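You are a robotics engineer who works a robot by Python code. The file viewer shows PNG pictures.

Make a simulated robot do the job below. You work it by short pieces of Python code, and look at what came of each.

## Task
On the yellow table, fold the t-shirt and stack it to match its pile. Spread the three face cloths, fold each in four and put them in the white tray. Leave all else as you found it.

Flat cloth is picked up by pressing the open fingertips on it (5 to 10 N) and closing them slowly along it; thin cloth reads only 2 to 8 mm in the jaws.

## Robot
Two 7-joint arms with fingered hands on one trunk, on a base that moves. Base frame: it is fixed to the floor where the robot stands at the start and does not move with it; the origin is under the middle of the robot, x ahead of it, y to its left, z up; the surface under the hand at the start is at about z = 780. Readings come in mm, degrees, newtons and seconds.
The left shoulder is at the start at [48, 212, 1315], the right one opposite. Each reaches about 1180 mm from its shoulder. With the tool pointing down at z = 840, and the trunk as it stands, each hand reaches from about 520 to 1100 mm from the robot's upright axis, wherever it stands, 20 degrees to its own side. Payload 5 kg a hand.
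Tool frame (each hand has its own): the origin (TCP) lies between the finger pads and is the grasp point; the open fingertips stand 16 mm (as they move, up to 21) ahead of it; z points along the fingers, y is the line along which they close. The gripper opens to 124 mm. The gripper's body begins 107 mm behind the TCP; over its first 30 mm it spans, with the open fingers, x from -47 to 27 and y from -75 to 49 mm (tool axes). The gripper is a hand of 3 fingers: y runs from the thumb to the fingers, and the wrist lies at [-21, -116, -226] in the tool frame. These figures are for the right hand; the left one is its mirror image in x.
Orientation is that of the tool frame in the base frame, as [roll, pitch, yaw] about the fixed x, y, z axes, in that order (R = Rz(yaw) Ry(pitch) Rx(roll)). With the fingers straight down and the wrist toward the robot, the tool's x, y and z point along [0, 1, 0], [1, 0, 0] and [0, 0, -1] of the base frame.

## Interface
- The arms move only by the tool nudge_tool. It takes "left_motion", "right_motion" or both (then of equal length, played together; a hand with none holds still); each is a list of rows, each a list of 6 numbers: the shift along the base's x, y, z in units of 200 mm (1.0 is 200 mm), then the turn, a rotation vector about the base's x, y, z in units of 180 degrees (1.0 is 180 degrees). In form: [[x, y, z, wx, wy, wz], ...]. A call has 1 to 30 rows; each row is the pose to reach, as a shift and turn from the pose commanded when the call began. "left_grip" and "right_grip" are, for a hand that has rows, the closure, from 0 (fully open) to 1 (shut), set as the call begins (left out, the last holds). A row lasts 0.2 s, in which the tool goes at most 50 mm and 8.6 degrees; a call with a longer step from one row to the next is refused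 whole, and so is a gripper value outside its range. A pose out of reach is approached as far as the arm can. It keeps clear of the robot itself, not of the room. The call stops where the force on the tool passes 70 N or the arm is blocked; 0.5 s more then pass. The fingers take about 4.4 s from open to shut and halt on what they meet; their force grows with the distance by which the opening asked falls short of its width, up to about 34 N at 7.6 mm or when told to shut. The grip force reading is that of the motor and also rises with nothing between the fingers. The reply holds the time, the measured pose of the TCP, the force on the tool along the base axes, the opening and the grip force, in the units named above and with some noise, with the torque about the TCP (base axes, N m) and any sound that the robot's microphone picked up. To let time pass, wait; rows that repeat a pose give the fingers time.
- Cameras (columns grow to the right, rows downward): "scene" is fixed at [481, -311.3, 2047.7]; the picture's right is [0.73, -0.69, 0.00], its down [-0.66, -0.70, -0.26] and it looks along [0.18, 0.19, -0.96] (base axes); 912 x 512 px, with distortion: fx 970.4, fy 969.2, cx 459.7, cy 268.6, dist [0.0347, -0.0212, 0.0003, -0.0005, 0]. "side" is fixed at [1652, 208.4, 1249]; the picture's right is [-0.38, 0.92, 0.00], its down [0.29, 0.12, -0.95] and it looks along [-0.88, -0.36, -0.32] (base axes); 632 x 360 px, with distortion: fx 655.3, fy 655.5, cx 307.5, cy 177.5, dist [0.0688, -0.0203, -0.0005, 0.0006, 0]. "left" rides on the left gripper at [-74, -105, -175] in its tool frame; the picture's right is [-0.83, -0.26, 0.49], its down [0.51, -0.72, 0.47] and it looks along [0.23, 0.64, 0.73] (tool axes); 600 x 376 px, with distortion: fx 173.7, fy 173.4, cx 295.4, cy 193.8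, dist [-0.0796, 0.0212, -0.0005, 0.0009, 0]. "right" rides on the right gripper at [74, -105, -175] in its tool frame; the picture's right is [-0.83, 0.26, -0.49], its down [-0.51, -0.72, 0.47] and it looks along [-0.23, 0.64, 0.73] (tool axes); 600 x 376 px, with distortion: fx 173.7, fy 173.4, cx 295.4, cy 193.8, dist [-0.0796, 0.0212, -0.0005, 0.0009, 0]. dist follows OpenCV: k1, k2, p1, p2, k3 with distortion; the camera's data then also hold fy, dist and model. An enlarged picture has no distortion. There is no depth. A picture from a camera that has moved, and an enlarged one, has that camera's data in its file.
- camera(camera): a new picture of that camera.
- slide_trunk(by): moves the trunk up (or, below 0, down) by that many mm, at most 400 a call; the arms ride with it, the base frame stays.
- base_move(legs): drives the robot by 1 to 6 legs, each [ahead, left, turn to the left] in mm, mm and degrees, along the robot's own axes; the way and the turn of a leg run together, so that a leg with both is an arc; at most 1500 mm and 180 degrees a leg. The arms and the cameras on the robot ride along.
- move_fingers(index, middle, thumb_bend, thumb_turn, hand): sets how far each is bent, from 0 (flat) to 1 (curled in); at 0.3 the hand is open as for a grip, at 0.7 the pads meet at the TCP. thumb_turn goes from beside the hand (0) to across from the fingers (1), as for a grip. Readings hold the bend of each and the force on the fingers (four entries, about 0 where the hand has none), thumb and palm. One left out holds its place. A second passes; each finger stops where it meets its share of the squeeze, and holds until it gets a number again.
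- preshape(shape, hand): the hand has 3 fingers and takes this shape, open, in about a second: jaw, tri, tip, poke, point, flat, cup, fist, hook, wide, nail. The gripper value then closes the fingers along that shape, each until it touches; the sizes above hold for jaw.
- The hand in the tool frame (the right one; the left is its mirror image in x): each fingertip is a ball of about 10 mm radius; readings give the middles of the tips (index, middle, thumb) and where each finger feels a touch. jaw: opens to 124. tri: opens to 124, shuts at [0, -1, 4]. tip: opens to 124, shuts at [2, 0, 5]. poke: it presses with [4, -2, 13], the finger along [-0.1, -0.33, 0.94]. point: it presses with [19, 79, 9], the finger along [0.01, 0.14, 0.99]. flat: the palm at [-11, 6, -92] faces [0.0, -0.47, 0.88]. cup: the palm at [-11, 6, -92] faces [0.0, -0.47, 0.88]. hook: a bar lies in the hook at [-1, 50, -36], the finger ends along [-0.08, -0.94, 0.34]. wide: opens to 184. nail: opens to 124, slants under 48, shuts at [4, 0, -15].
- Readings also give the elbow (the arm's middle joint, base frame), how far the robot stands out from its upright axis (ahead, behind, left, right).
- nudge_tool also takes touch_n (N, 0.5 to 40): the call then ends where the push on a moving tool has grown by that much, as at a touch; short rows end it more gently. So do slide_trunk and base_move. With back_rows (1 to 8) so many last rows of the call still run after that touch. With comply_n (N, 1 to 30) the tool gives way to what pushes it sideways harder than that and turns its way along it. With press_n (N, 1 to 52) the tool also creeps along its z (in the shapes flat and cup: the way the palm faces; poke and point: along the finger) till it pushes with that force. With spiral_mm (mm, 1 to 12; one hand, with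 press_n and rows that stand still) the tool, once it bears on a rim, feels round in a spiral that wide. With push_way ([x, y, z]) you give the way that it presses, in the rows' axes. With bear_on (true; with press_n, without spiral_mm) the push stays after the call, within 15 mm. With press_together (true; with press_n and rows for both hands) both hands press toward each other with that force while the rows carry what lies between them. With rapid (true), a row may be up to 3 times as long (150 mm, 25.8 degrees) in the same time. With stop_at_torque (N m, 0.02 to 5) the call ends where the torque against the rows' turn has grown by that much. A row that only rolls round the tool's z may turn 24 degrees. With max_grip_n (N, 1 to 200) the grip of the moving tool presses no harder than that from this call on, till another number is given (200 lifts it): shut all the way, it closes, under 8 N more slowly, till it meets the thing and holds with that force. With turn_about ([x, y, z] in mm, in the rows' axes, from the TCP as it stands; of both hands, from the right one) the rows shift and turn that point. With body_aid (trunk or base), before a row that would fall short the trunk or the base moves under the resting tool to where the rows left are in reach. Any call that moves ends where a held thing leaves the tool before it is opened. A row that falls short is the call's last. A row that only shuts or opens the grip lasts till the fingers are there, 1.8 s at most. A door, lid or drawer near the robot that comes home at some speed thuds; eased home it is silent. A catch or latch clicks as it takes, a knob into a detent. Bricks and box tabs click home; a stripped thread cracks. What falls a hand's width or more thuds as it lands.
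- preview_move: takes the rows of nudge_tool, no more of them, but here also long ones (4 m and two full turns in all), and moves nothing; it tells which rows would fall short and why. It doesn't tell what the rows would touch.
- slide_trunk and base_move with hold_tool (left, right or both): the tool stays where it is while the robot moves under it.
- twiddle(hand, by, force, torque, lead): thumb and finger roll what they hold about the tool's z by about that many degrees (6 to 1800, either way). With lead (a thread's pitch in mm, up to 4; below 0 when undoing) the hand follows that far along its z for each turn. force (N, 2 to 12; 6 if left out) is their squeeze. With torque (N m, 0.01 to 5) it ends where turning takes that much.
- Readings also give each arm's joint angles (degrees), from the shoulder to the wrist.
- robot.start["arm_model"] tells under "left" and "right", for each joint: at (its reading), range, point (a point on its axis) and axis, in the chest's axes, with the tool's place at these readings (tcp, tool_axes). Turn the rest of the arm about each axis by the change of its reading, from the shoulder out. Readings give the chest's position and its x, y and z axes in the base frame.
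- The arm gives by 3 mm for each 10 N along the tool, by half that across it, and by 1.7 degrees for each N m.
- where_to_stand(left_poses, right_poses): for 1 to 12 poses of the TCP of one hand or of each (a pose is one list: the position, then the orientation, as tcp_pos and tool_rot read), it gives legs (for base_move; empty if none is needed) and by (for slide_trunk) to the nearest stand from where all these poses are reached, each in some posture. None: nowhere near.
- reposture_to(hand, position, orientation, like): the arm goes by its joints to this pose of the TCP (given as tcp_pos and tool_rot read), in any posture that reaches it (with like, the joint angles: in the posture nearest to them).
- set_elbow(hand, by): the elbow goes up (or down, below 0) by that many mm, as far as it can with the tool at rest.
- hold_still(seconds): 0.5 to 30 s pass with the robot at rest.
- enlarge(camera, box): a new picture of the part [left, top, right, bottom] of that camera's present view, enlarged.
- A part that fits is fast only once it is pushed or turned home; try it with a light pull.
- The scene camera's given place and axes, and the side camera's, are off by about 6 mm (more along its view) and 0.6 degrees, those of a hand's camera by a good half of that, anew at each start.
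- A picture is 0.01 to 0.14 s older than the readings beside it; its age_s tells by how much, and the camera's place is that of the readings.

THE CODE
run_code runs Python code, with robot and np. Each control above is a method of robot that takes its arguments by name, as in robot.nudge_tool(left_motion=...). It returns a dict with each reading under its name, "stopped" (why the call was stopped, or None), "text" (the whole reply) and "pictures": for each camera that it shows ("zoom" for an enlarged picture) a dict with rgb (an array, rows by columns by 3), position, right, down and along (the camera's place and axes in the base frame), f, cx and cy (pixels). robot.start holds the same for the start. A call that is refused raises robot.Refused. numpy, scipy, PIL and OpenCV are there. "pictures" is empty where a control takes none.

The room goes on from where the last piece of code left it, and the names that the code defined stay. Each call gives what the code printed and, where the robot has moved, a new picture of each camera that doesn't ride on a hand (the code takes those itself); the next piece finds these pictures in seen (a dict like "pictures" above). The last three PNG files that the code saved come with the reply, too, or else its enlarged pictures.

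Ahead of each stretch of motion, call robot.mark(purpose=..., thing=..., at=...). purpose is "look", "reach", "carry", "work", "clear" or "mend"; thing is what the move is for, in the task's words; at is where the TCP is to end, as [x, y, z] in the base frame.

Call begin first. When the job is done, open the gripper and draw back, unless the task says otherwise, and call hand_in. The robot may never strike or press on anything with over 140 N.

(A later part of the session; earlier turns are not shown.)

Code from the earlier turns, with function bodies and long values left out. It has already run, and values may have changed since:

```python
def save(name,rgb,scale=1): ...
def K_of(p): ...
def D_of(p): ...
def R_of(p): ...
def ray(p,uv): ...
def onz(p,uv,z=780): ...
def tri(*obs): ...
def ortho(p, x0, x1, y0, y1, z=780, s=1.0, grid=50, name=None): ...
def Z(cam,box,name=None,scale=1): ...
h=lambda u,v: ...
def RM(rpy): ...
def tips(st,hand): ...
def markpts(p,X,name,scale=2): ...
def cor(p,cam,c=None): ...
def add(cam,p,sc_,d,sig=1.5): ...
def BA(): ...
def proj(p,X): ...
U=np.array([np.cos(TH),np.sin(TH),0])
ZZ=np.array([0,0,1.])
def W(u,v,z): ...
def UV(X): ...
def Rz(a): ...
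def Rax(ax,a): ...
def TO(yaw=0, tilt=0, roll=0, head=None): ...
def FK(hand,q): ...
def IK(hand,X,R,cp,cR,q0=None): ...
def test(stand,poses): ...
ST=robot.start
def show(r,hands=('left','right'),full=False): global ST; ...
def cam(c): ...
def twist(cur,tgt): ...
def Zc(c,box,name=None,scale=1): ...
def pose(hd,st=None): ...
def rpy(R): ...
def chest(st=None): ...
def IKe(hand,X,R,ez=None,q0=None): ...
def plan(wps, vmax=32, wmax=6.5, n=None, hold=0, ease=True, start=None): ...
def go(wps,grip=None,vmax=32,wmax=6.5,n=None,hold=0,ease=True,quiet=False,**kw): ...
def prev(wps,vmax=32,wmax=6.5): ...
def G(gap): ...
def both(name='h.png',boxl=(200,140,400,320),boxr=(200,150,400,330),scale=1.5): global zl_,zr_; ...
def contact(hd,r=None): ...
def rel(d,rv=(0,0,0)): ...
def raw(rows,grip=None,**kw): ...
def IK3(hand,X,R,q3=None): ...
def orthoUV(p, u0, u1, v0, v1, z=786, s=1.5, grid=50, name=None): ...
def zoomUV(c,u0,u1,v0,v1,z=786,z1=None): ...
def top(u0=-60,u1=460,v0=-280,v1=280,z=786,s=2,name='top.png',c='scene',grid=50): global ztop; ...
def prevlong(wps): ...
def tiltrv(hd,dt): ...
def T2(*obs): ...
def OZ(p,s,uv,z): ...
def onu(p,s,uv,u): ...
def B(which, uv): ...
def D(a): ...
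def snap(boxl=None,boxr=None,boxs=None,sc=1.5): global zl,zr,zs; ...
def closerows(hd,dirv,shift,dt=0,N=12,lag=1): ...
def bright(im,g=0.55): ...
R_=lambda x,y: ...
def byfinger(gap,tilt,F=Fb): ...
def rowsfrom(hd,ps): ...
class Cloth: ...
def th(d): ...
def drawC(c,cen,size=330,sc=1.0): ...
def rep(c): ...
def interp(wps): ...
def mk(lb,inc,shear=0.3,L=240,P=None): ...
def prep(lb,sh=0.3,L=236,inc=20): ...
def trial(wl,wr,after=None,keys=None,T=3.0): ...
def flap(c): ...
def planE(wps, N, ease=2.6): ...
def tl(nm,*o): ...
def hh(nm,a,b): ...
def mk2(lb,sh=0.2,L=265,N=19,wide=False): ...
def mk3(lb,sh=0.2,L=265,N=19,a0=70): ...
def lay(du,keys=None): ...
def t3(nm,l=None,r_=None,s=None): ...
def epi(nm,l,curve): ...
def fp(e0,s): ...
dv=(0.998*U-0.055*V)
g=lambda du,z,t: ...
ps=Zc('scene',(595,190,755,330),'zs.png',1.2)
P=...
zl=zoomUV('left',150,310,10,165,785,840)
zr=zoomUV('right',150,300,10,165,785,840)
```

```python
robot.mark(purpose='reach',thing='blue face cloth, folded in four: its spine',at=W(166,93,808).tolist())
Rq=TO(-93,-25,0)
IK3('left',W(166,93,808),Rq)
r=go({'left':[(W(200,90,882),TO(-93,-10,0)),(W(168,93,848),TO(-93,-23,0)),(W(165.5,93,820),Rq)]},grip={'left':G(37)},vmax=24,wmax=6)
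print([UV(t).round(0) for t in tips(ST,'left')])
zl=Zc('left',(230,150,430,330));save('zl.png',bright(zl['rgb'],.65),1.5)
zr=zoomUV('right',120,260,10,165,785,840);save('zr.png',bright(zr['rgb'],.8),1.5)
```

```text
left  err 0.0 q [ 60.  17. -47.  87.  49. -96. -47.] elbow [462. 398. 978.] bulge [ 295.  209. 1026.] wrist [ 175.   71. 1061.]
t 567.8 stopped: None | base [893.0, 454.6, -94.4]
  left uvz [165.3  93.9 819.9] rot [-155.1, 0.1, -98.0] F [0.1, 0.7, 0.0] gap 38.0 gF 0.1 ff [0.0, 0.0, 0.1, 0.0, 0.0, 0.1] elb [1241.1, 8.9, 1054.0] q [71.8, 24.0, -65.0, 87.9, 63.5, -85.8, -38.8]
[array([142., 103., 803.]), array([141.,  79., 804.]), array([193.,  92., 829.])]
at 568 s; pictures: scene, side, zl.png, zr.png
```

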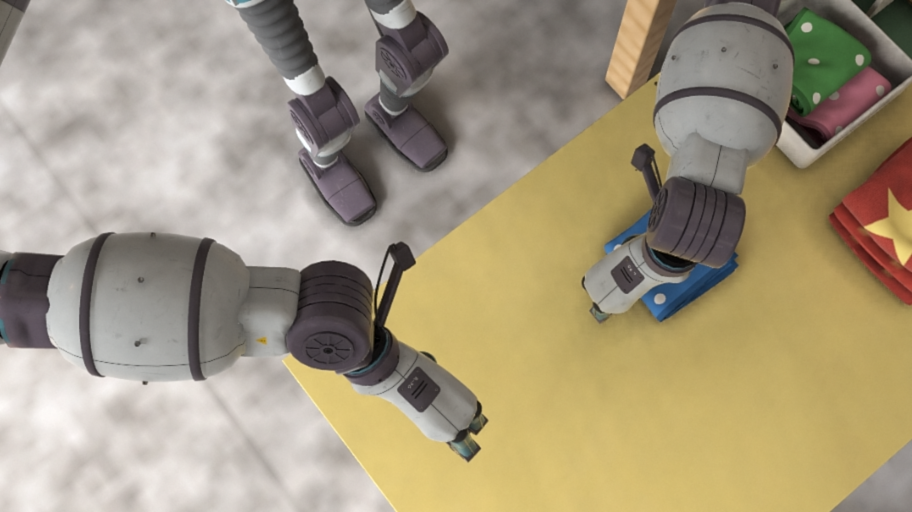

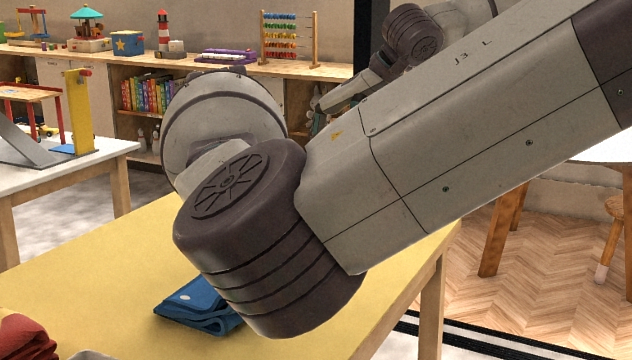

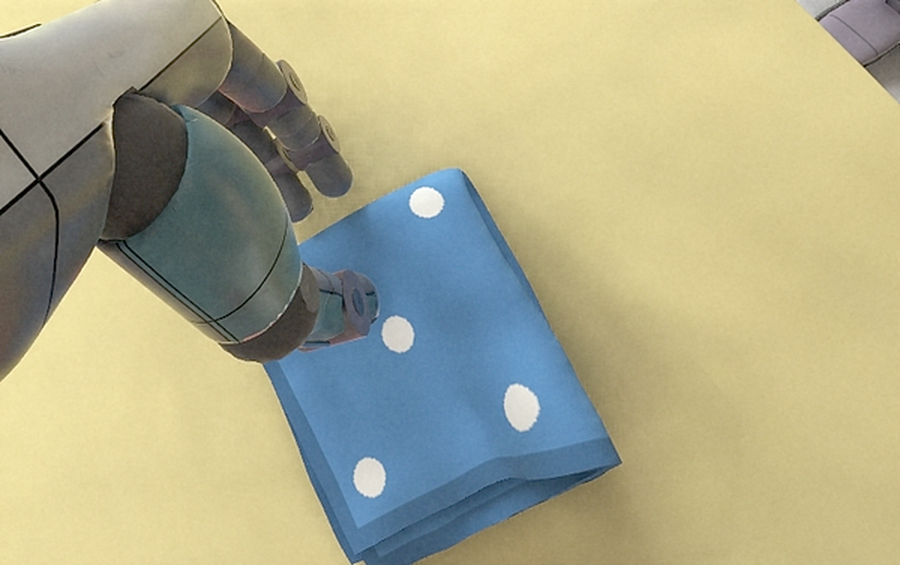

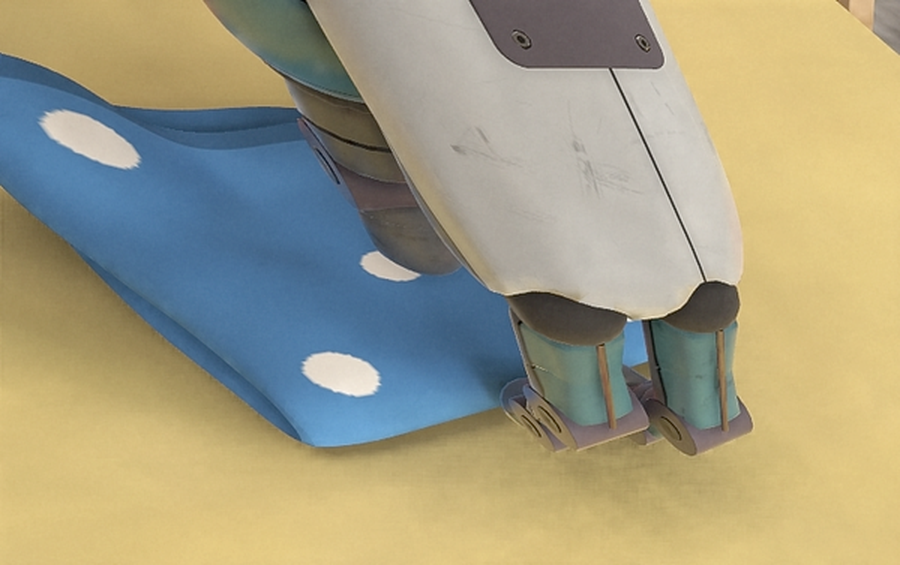

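```python
t4=tiltrv('left',4)
r=raw({'left':[rel(-7*ZZ+2*U,0.6*np.array(t4)),rel(-12*ZZ+3*U,t4)]+[rel(-13.5*ZZ+3*U,t4)]*3},press_n=5,push_way=[0,0,-1])
print([UV(t).round(0) for t in tips(ST,'left')])
fs=[0.05,0.2,0.36,0.52,0.68,0.84,1,1,1,1]
r=raw({'left':[rel(dv*11*f-3*ZZ*f) for f in fs]},grip={'left':1},press_n=6,push_way=[0,0,-1])
print([UV(t).round(0) for t in tips(ST,'left')])
zl=Zc('left',(230,150,430,330));save('zl.png',bright(zl['rgb'],.65),1.5)
zr=zoomUV('right',120,260,10,165,785,840);save('zr.png',bright(zr['rgb'],.8),1.5)
zd=zoomUV('side',140,310,10,165,780,840);save('zd.png',bright(zd['rgb'],.65),1.5)
```

```text
t 569.3 stopped: None | base [893.0, 454.6, -94.4]
  left uvz [168.1  93.3 806. ] rot [-159.5, 0.2, -97.9] F [-1.4, -1.1, 6.9] gap 36.8 gF 0.0 ff [7.0, 0.1, 0.1, 0.0, 0.0, 0.0] elb [1252.1, 19.9, 1043.9] q [69.6, 25.2, -63.2, 87.4, 65.5, -82.2, -41.7]
[array([144., 103., 792.]), array([143.,  78., 791.]), array([196.,  92., 813.])]
t 573.4 stopped: None | base [893.0, 454.6, -94.4]
  left uvz [178.1  93.3 800.6] rot [-159.0, 0.1, -98.1] F [-2.1, 0.5, 6.3] gap 0.0 gF 34.3 ff [0.1, 0.0, 0.1, 0.0, 0.0, 0.0] elb [1257.9, 23.0, 1043.0] q [69.3, 25.9, -63.3, 87.4, 65.2, -82.1, -42.4]
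[array([179., 101., 795.]), array([177.,  77., 796.]), array([196.,  91., 803.])]
at 573 s; pictures: scene, side, zl.png, zr.png, zd.png
```

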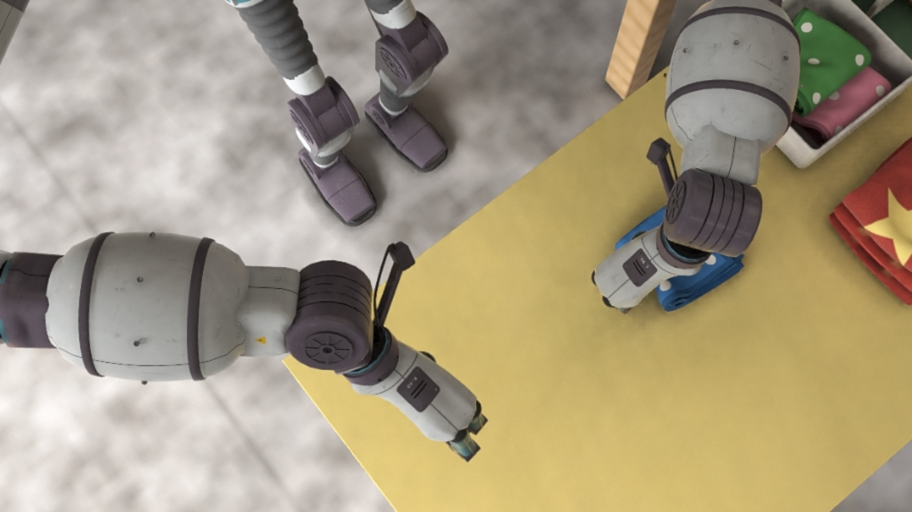

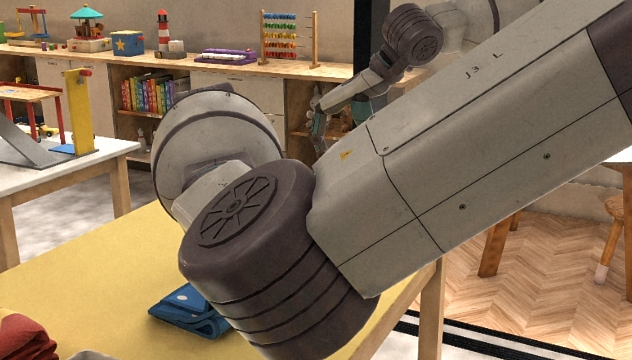

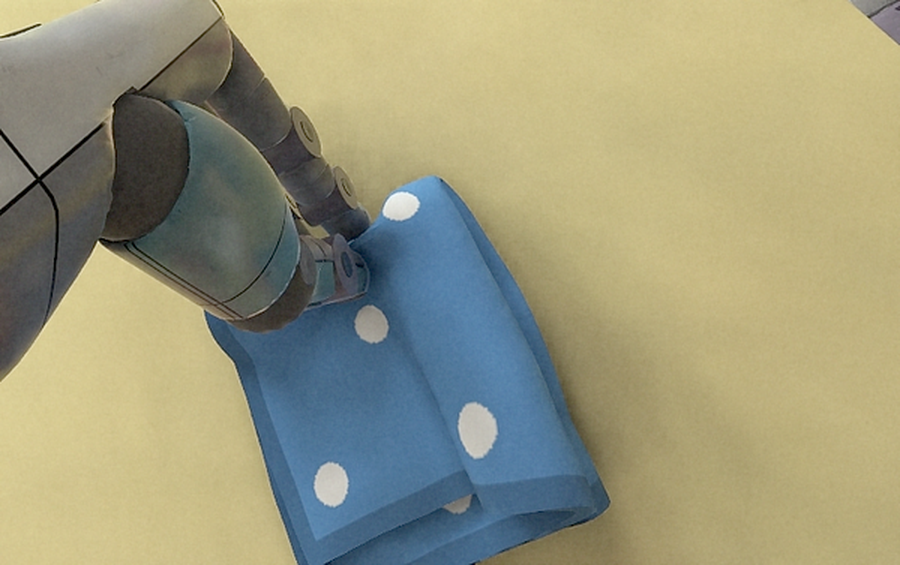

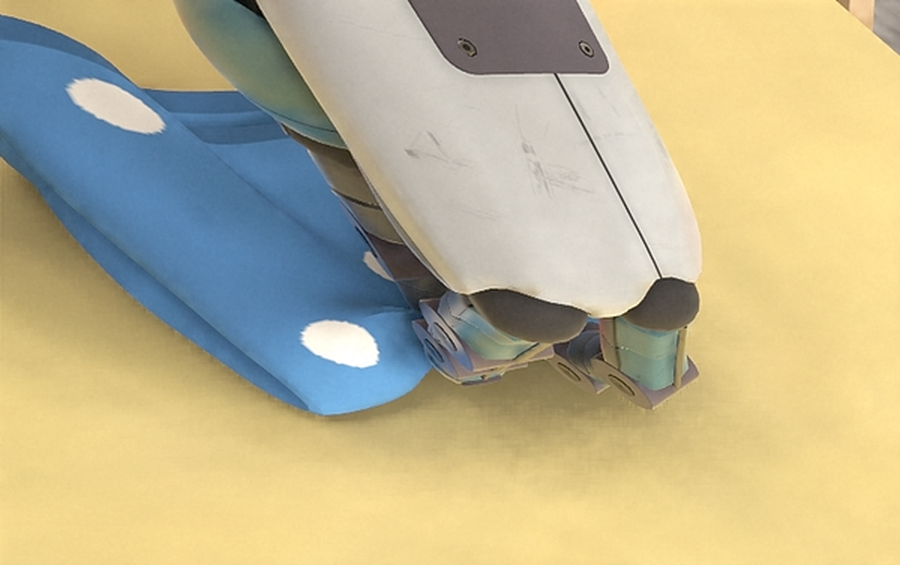

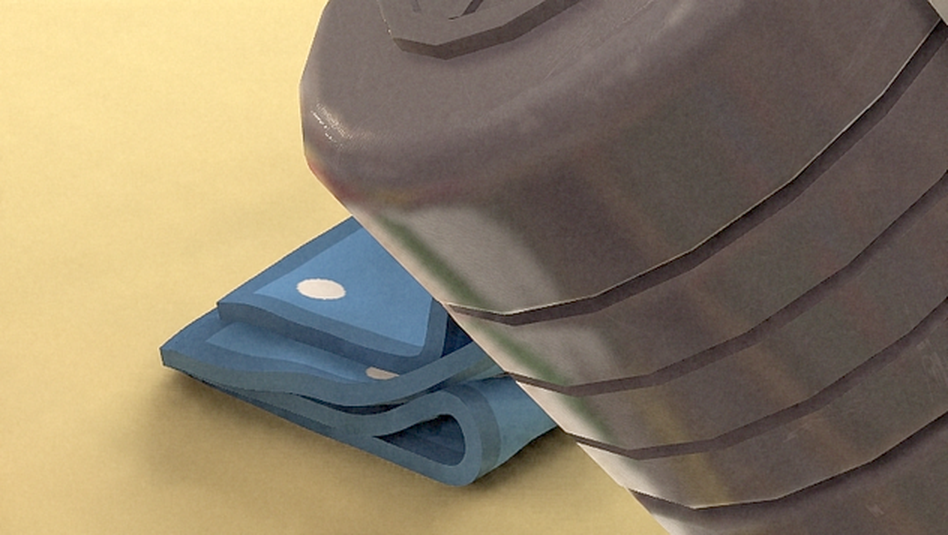

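```python
robot.mark(purpose='carry',thing='blue face cloth, folded in four, to the white tray',at=W(553,108,868).tolist())
r=go({'left':[(W(182,93,825),TO(-93,-22,0)),(W(196,96,866),TO(-90,-24,0))]},vmax=16)
zl=Zc('left',(230,150,430,330));save('zl.png',bright(zl['rgb'],.65),1.5)
zr=zoomUV('right',140,290,10,165,785,880);save('zr.png',bright(zr['rgb'],.8),1.5)
zd=zoomUV('side',140,310,10,165,780,870);save('zd.png',bright(zd['rgb'],.65),1.5)
```

```text
t 575.2 stopped: None | base [893.0, 454.6, -94.4]
  left uvz [197.8  95.6 863. ] rot [-155.9, 0.1, -94.7] F [0.1, 0.9, -0.1] gap 0.0 gF 34.1 ff [0.0, 0.0, 0.0, 0.0, 0.0, 0.1] elb [1273.0, 13.0, 1067.1] q [72.4, 27.9, -61.8, 92.5, 65.8, -88.5, -36.0]
at 575 s; pictures: scene, side, zl.png, zr.png, zd.png
```

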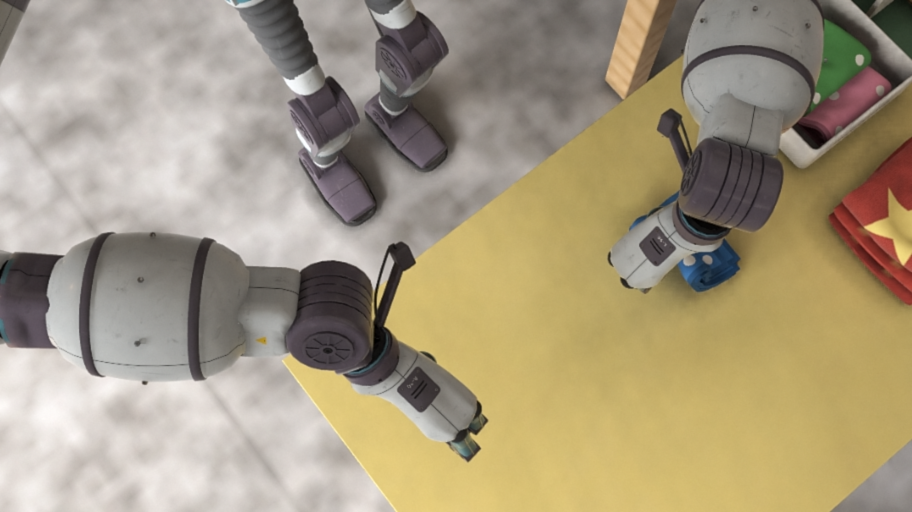

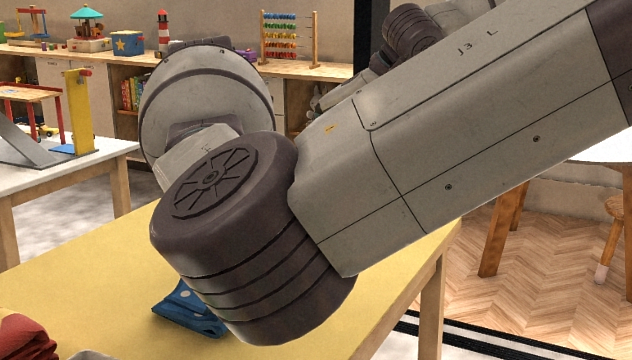

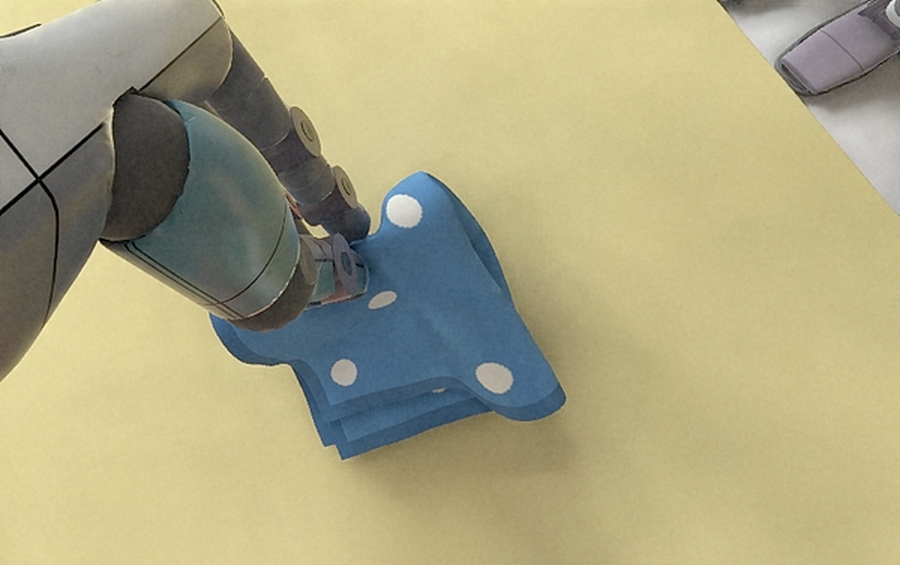

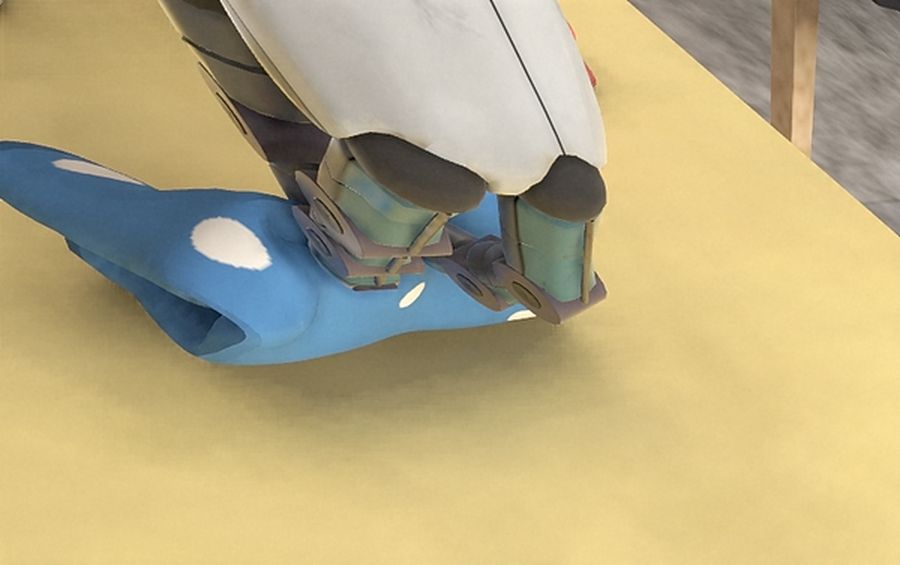

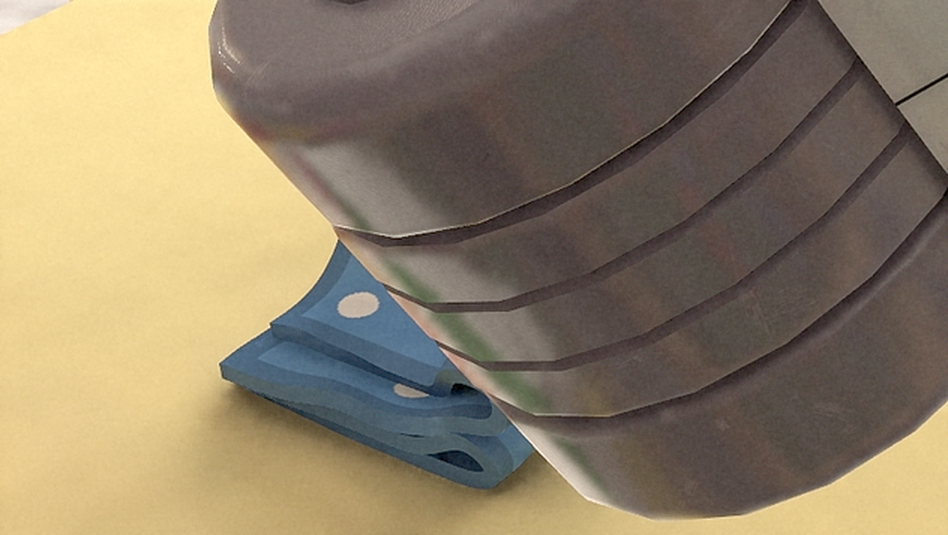

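```python
ps=Zc('scene',(665,225,755,305));save('zs.png',bright(ps['rgb'],.7),1.2)
zl=Zc('left',(262,210,342,290));save('zl.png',bright(zl['rgb'],.55),1.5)
```

```text
at 575 s; pictures: zs.png, zl.png
```

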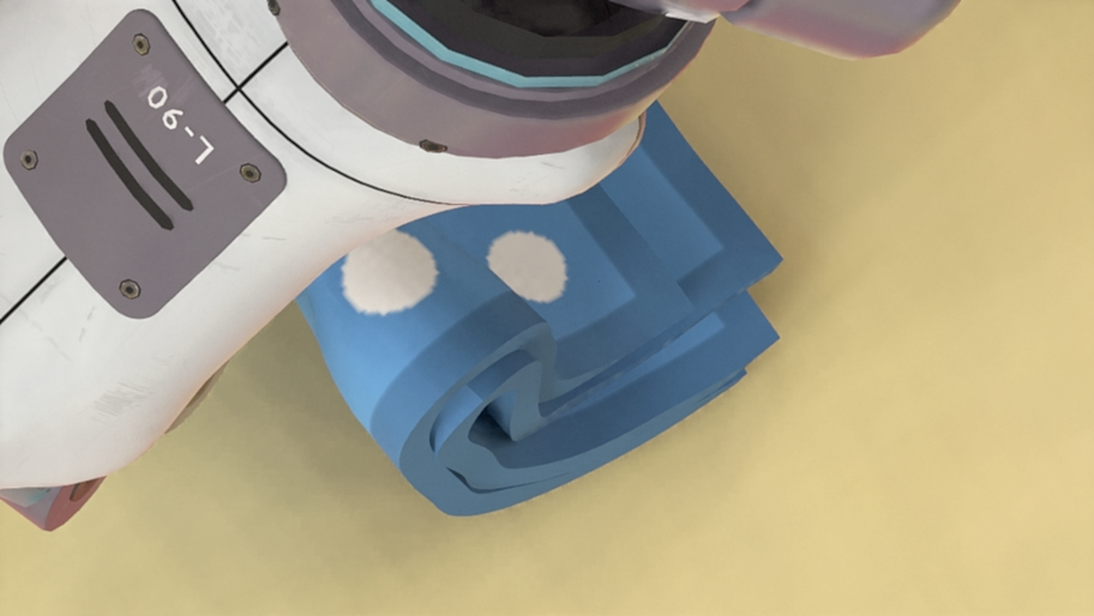

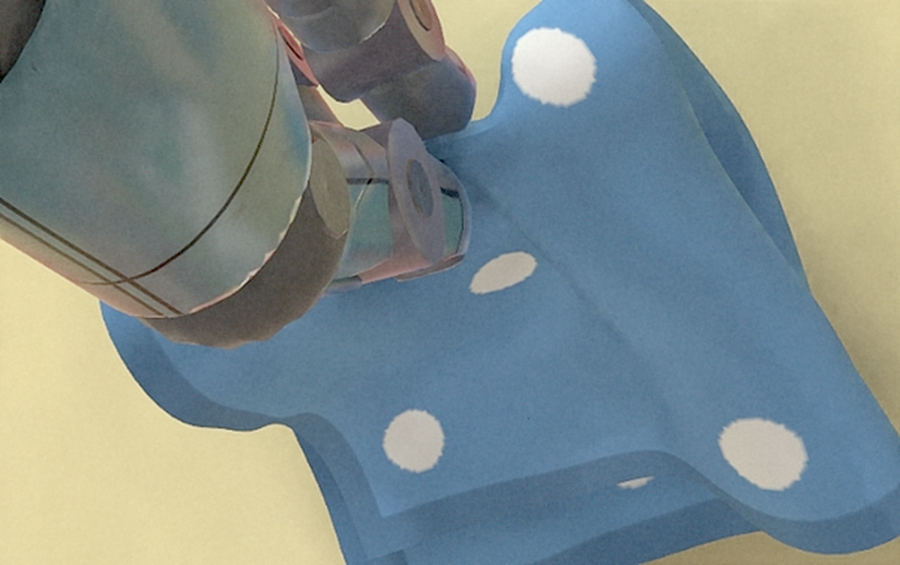

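```python
wp={'left':[(W(232,135,938),TO(-76,-25,0)),(W(318,232,968),TO(-48,-25,0)),(W(435,305,968),TO(-18,-25,0)),(W(552,306,952),TO(0,-25,0))]}
r=go(wp,vmax=30,wmax=6)
zl=Zc('left',(215,165,415,345));save('zl.png',bright(zl['rgb'],.65),1.5)
zr=zoomUV('right',450,650,60,350,780,970);save('zr.png',bright(zr['rgb'],.8),1.5)
ps=Zc('scene',(680,0,900,150),'zs.png',1.2)
```

```text
t 579.5 stopped: None | base [893.0, 454.6, -94.4]
  left uvz [552.5 306.3 951.4] rot [-155.0, 0.0, -5.0] F [-0.2, 0.6, -0.4] gap 0.0 gF 34.5 ff [0.0, 0.1, 0.0, 0.0, 0.0, 0.0] elb [1575.1, 302.0, 1277.0] q [43.1, 86.1, -37.3, 127.0, 71.1, -72.3, 41.0]
Traceback (most recent call last):
  File "code244", line 4, in <module>
    zr=zoomUV('right',450,650,60,350,780,970);save('zr.png',bright(zr['rgb'],.8),1.5)
  File "code22", line 23, in zoomUV
    b=[max(0,uv[:,0].min()),max(0,uv[:,1].min()),min(Wd,uv[:,0].max()),min(H,uv[:,1].max())]
             ~~~~~~~~~~~^^
ValueError: zero-size array to reduction operation minimum which has no identity
at 580 s; pictures: scene, side, zl.png
```

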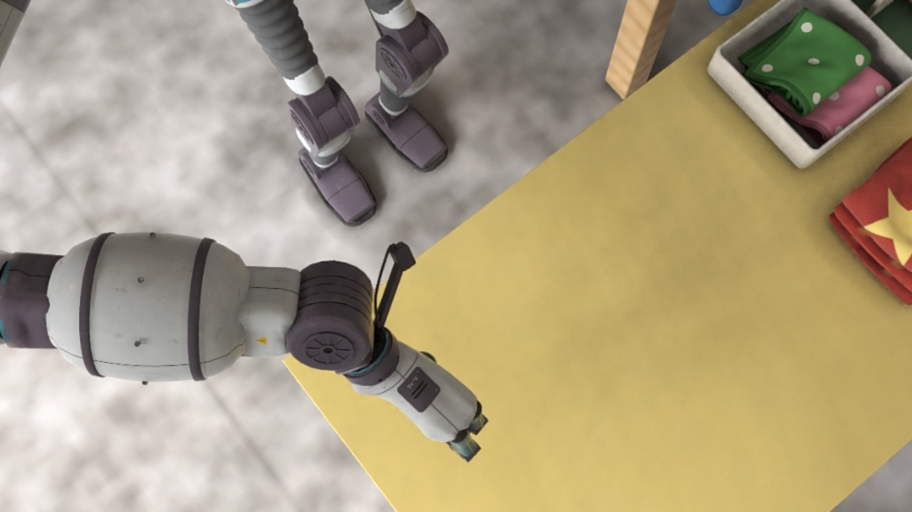

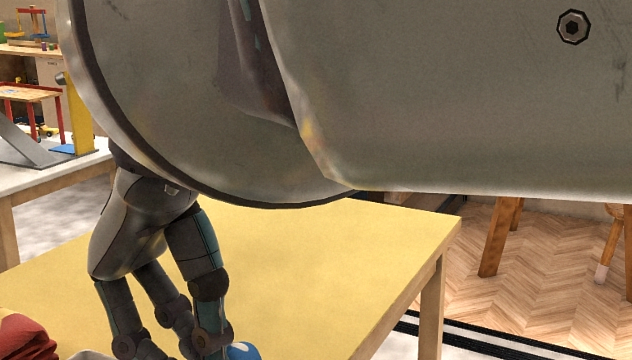

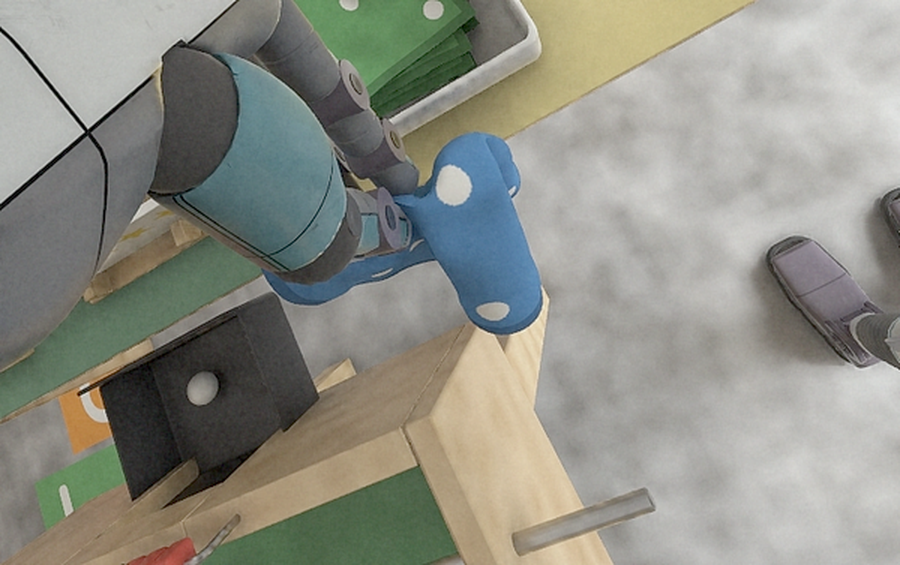

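```python
zl=Zc('left',(255,195,365,285));save('zl.png',bright(zl['rgb'],.6),1.5)
ps=Zc('scene',(690,0,912,175),'zs.png',1.2)
top(430,680,40,300,838,3);
```

```text
at 581 s; pictures: zl.png, zs.png, top.png
```

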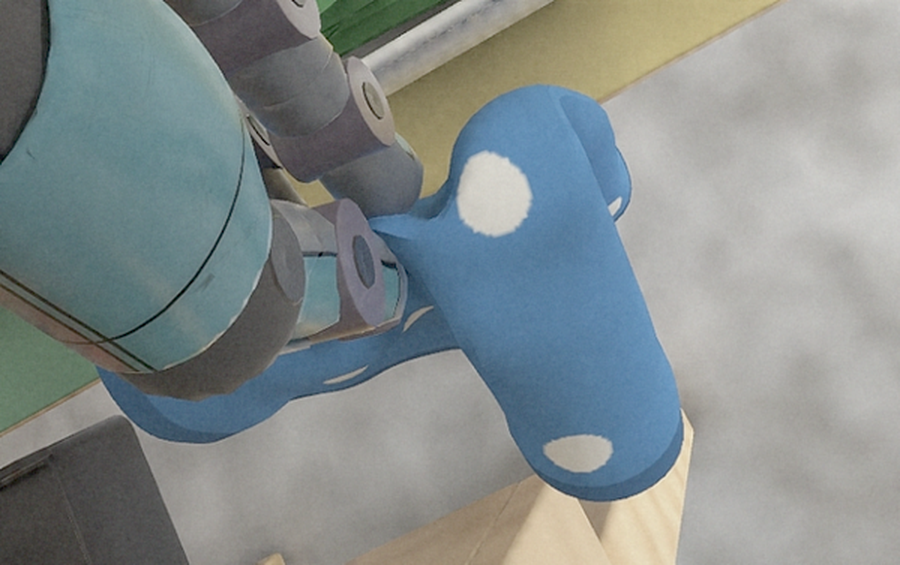

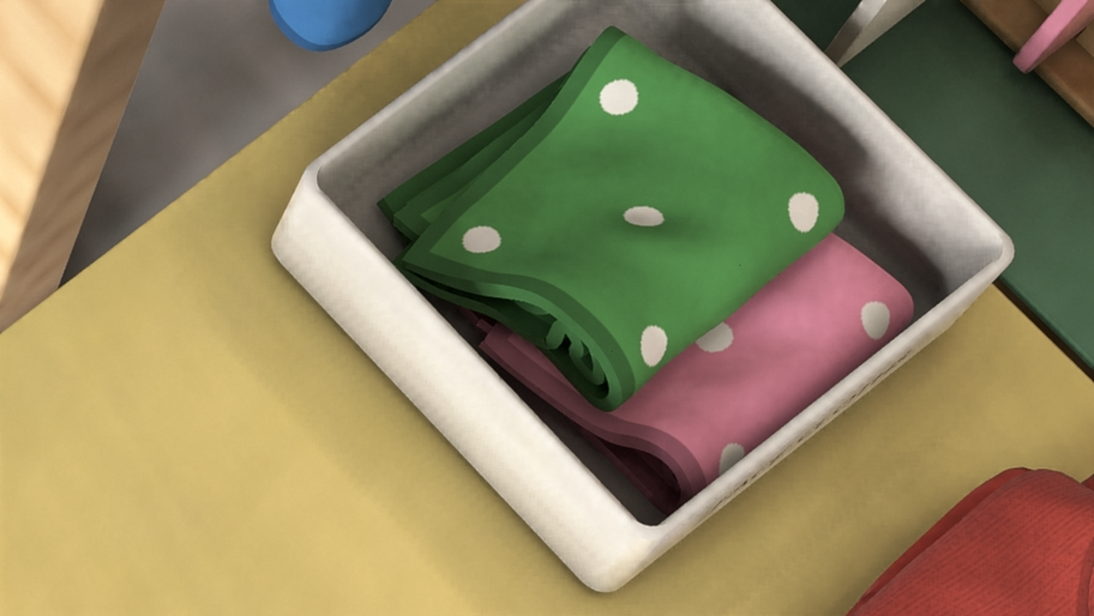

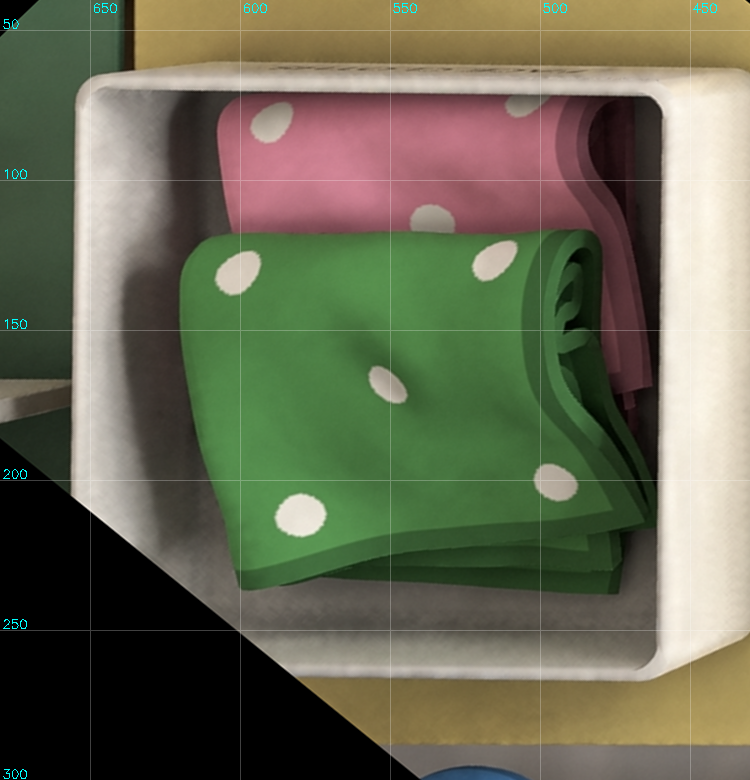

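```python
Rt=TO(0,-25,0)
r=go({'left':[(W(551,283,935),Rt),(W(550,238,931),Rt),(W(550,190,927),Rt),(W(550,146,909),Rt)]},vmax=20)
zl=Zc('left',(215,165,415,345));save('zl.png',bright(zl['rgb'],.65),1.5)
ps=Zc('scene',(690,0,912,175),'zs.png',1.2)
```

```text
t 583.8 stopped: None | base [893.0, 454.6, -94.4]
  left uvz [548.9 145.7 910. ] rot [-154.9, 0.0, -5.1] F [-0.3, 0.8, -0.2] gap 0.0 gF 34.1 ff [0.1, 0.0, 0.0, 0.1, 0.0, 0.0] elb [1504.0, 186.9, 1139.1] q [56.7, 62.4, -41.0, 103.7, 63.0, -84.5, 29.8]
at 584 s; pictures: scene, side, zl.png, zs.png
```

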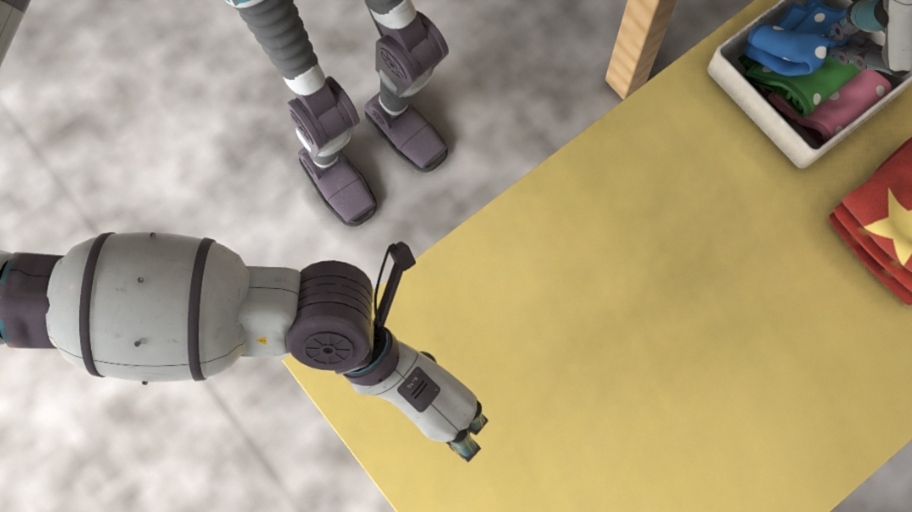

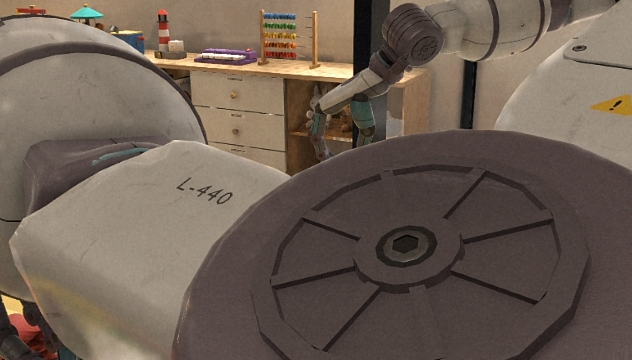

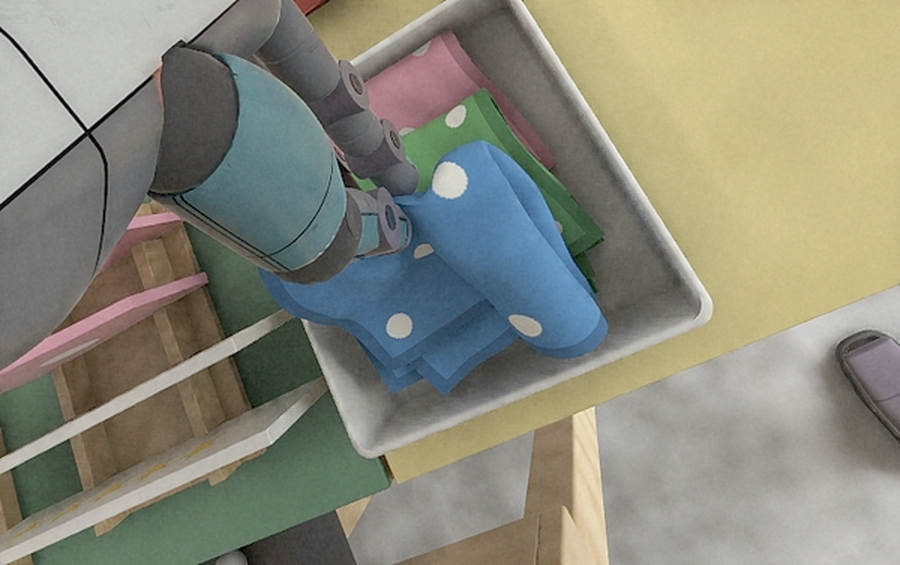

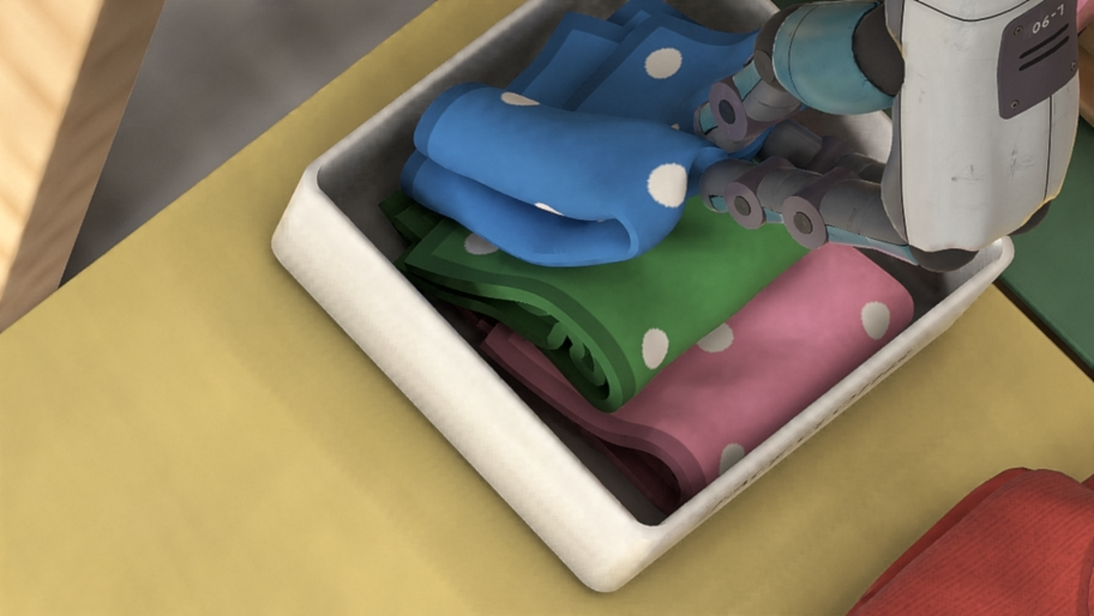

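```python
r=go({'left':[(W(546,117,886),Rt),(W(544,98,864),Rt)]},vmax=14)
print([UV(t).round(0) for t in tips(ST,'left')])
zl=Zc('left',(215,165,415,345));save('zl.png',bright(zl['rgb'],.65),1.5)
ps=Zc('scene',(690,0,912,175),'zs.png',1.2)
```

```text
t 585.7 stopped: None | base [893.0, 454.6, -94.4]
  left uvz [544.7  98.2 863.7] rot [-155.4, 0.0, -5.1] F [-0.2, 0.9, 0.1] gap 0.0 gF 34.1 ff [0.1, 0.0, 0.1, 0.0, 0.0, 0.1] elb [1470.0, 155.9, 1108.0] q [58.4, 55.9, -43.0, 94.5, 59.0, -82.1, 26.1]
[array([536.,  98., 858.]), array([563.,  99., 858.]), array([547., 115., 867.])]
at 586 s; pictures: scene, side, zl.png, zs.png
```

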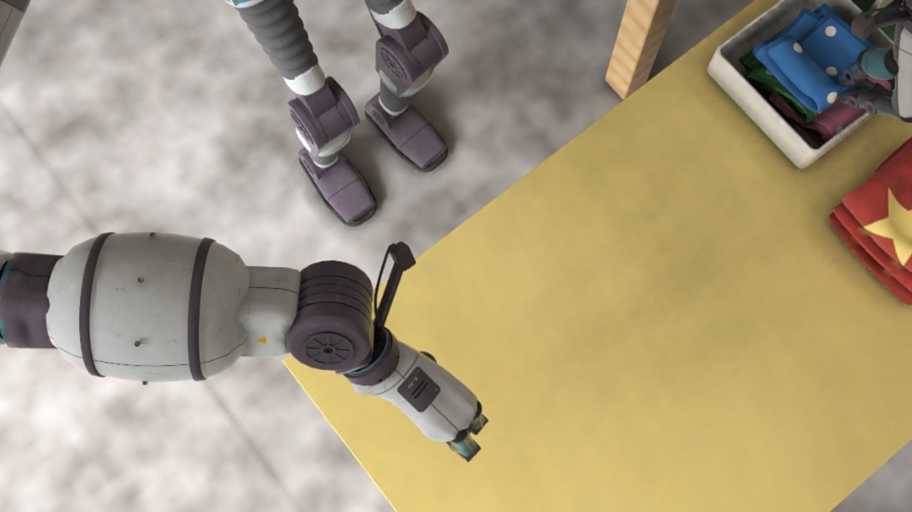

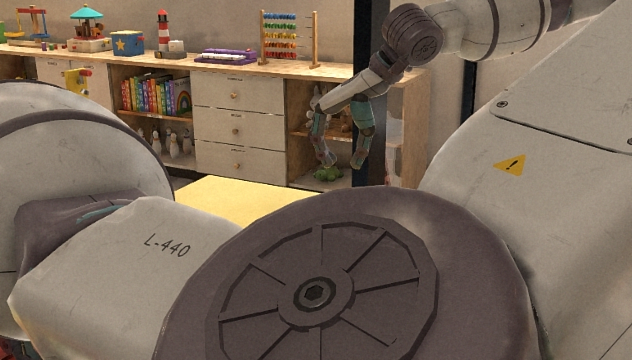

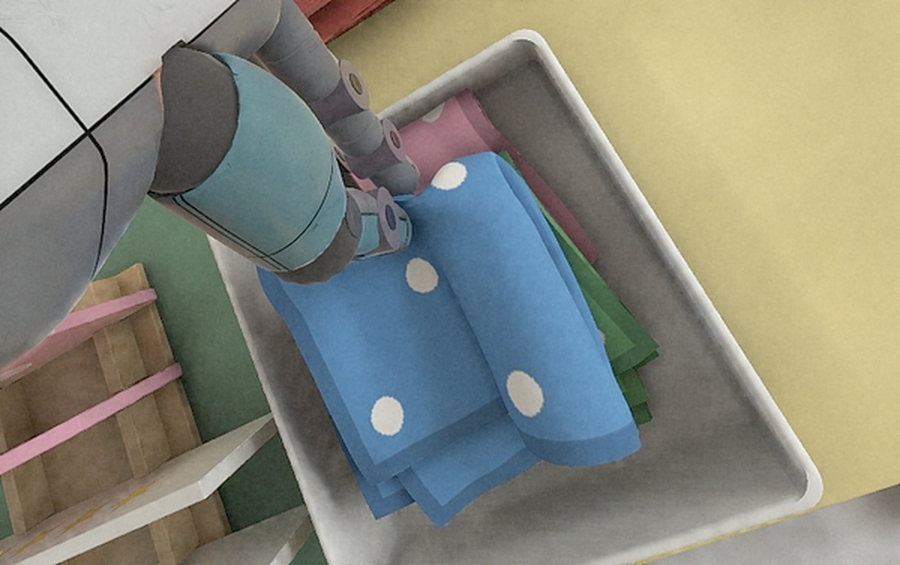

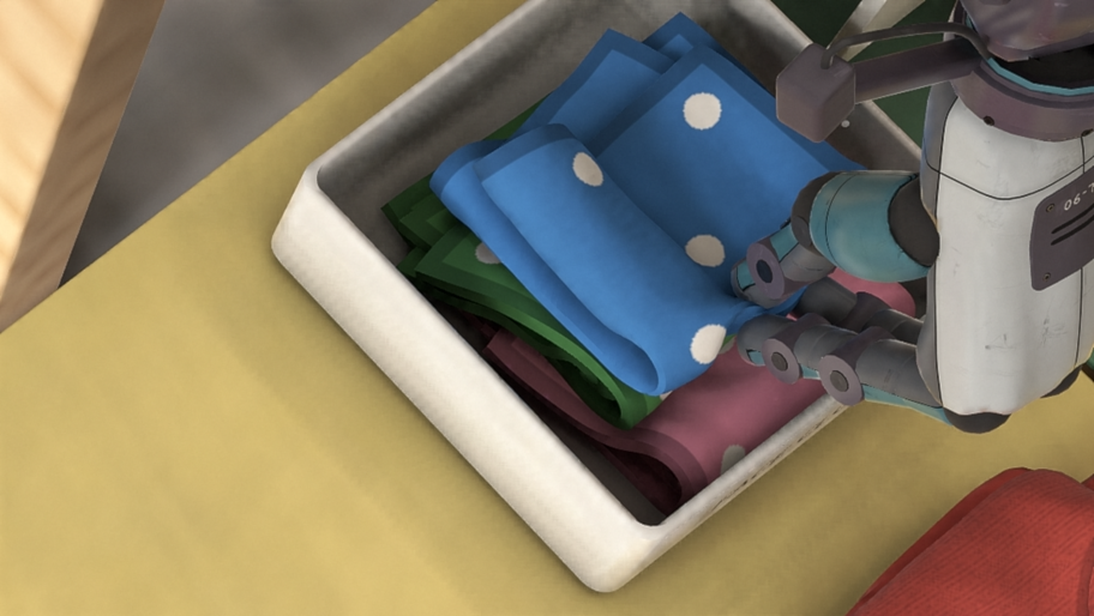

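```python
robot.mark(purpose='clear',thing='blue face cloth in the white tray',at=W(544,98,900).tolist())
P=[((544,97,864),-25),((544,97,866),-24),((544,98,869),-23),((544,99,873),-21),((544,100,877),-20),((544,100,883),-19),((544,99,890),-18),((544,98,897),-17),((544,98,902),-17)]
r=raw({'left':rowsfrom('left',[(W(*p),TO(0,t,0)) for p,t in P])},grip={'left':G(50)})
print([UV(t).round(0) for t in tips(ST,'left')])
zl=Zc('left',(215,165,415,345));save('zl.png',bright(zl['rgb'],.65),1.5)
ps=Zc('scene',(690,0,912,175),'zs.png',1.2)
```

```text
t 587.9 stopped: None | base [893.0, 454.6, -94.4]
  left uvz [544.   97.8 901.3] rot [-162.6, 0.1, -4.8] F [-0.4, 0.8, 0.1] gap 51.6 gF 0.0 ff [0.0, 0.0, 0.0, 0.0, 0.1, 0.0] elb [1491.9, 176.9, 1126.8] q [57.1, 60.1, -41.3, 101.2, 57.7, -77.8, 29.8]
[array([535.,  66., 887.]), array([559.,  65., 886.]), array([544., 133., 910.])]
at 588 s; pictures: scene, side, zl.png, zs.png
```

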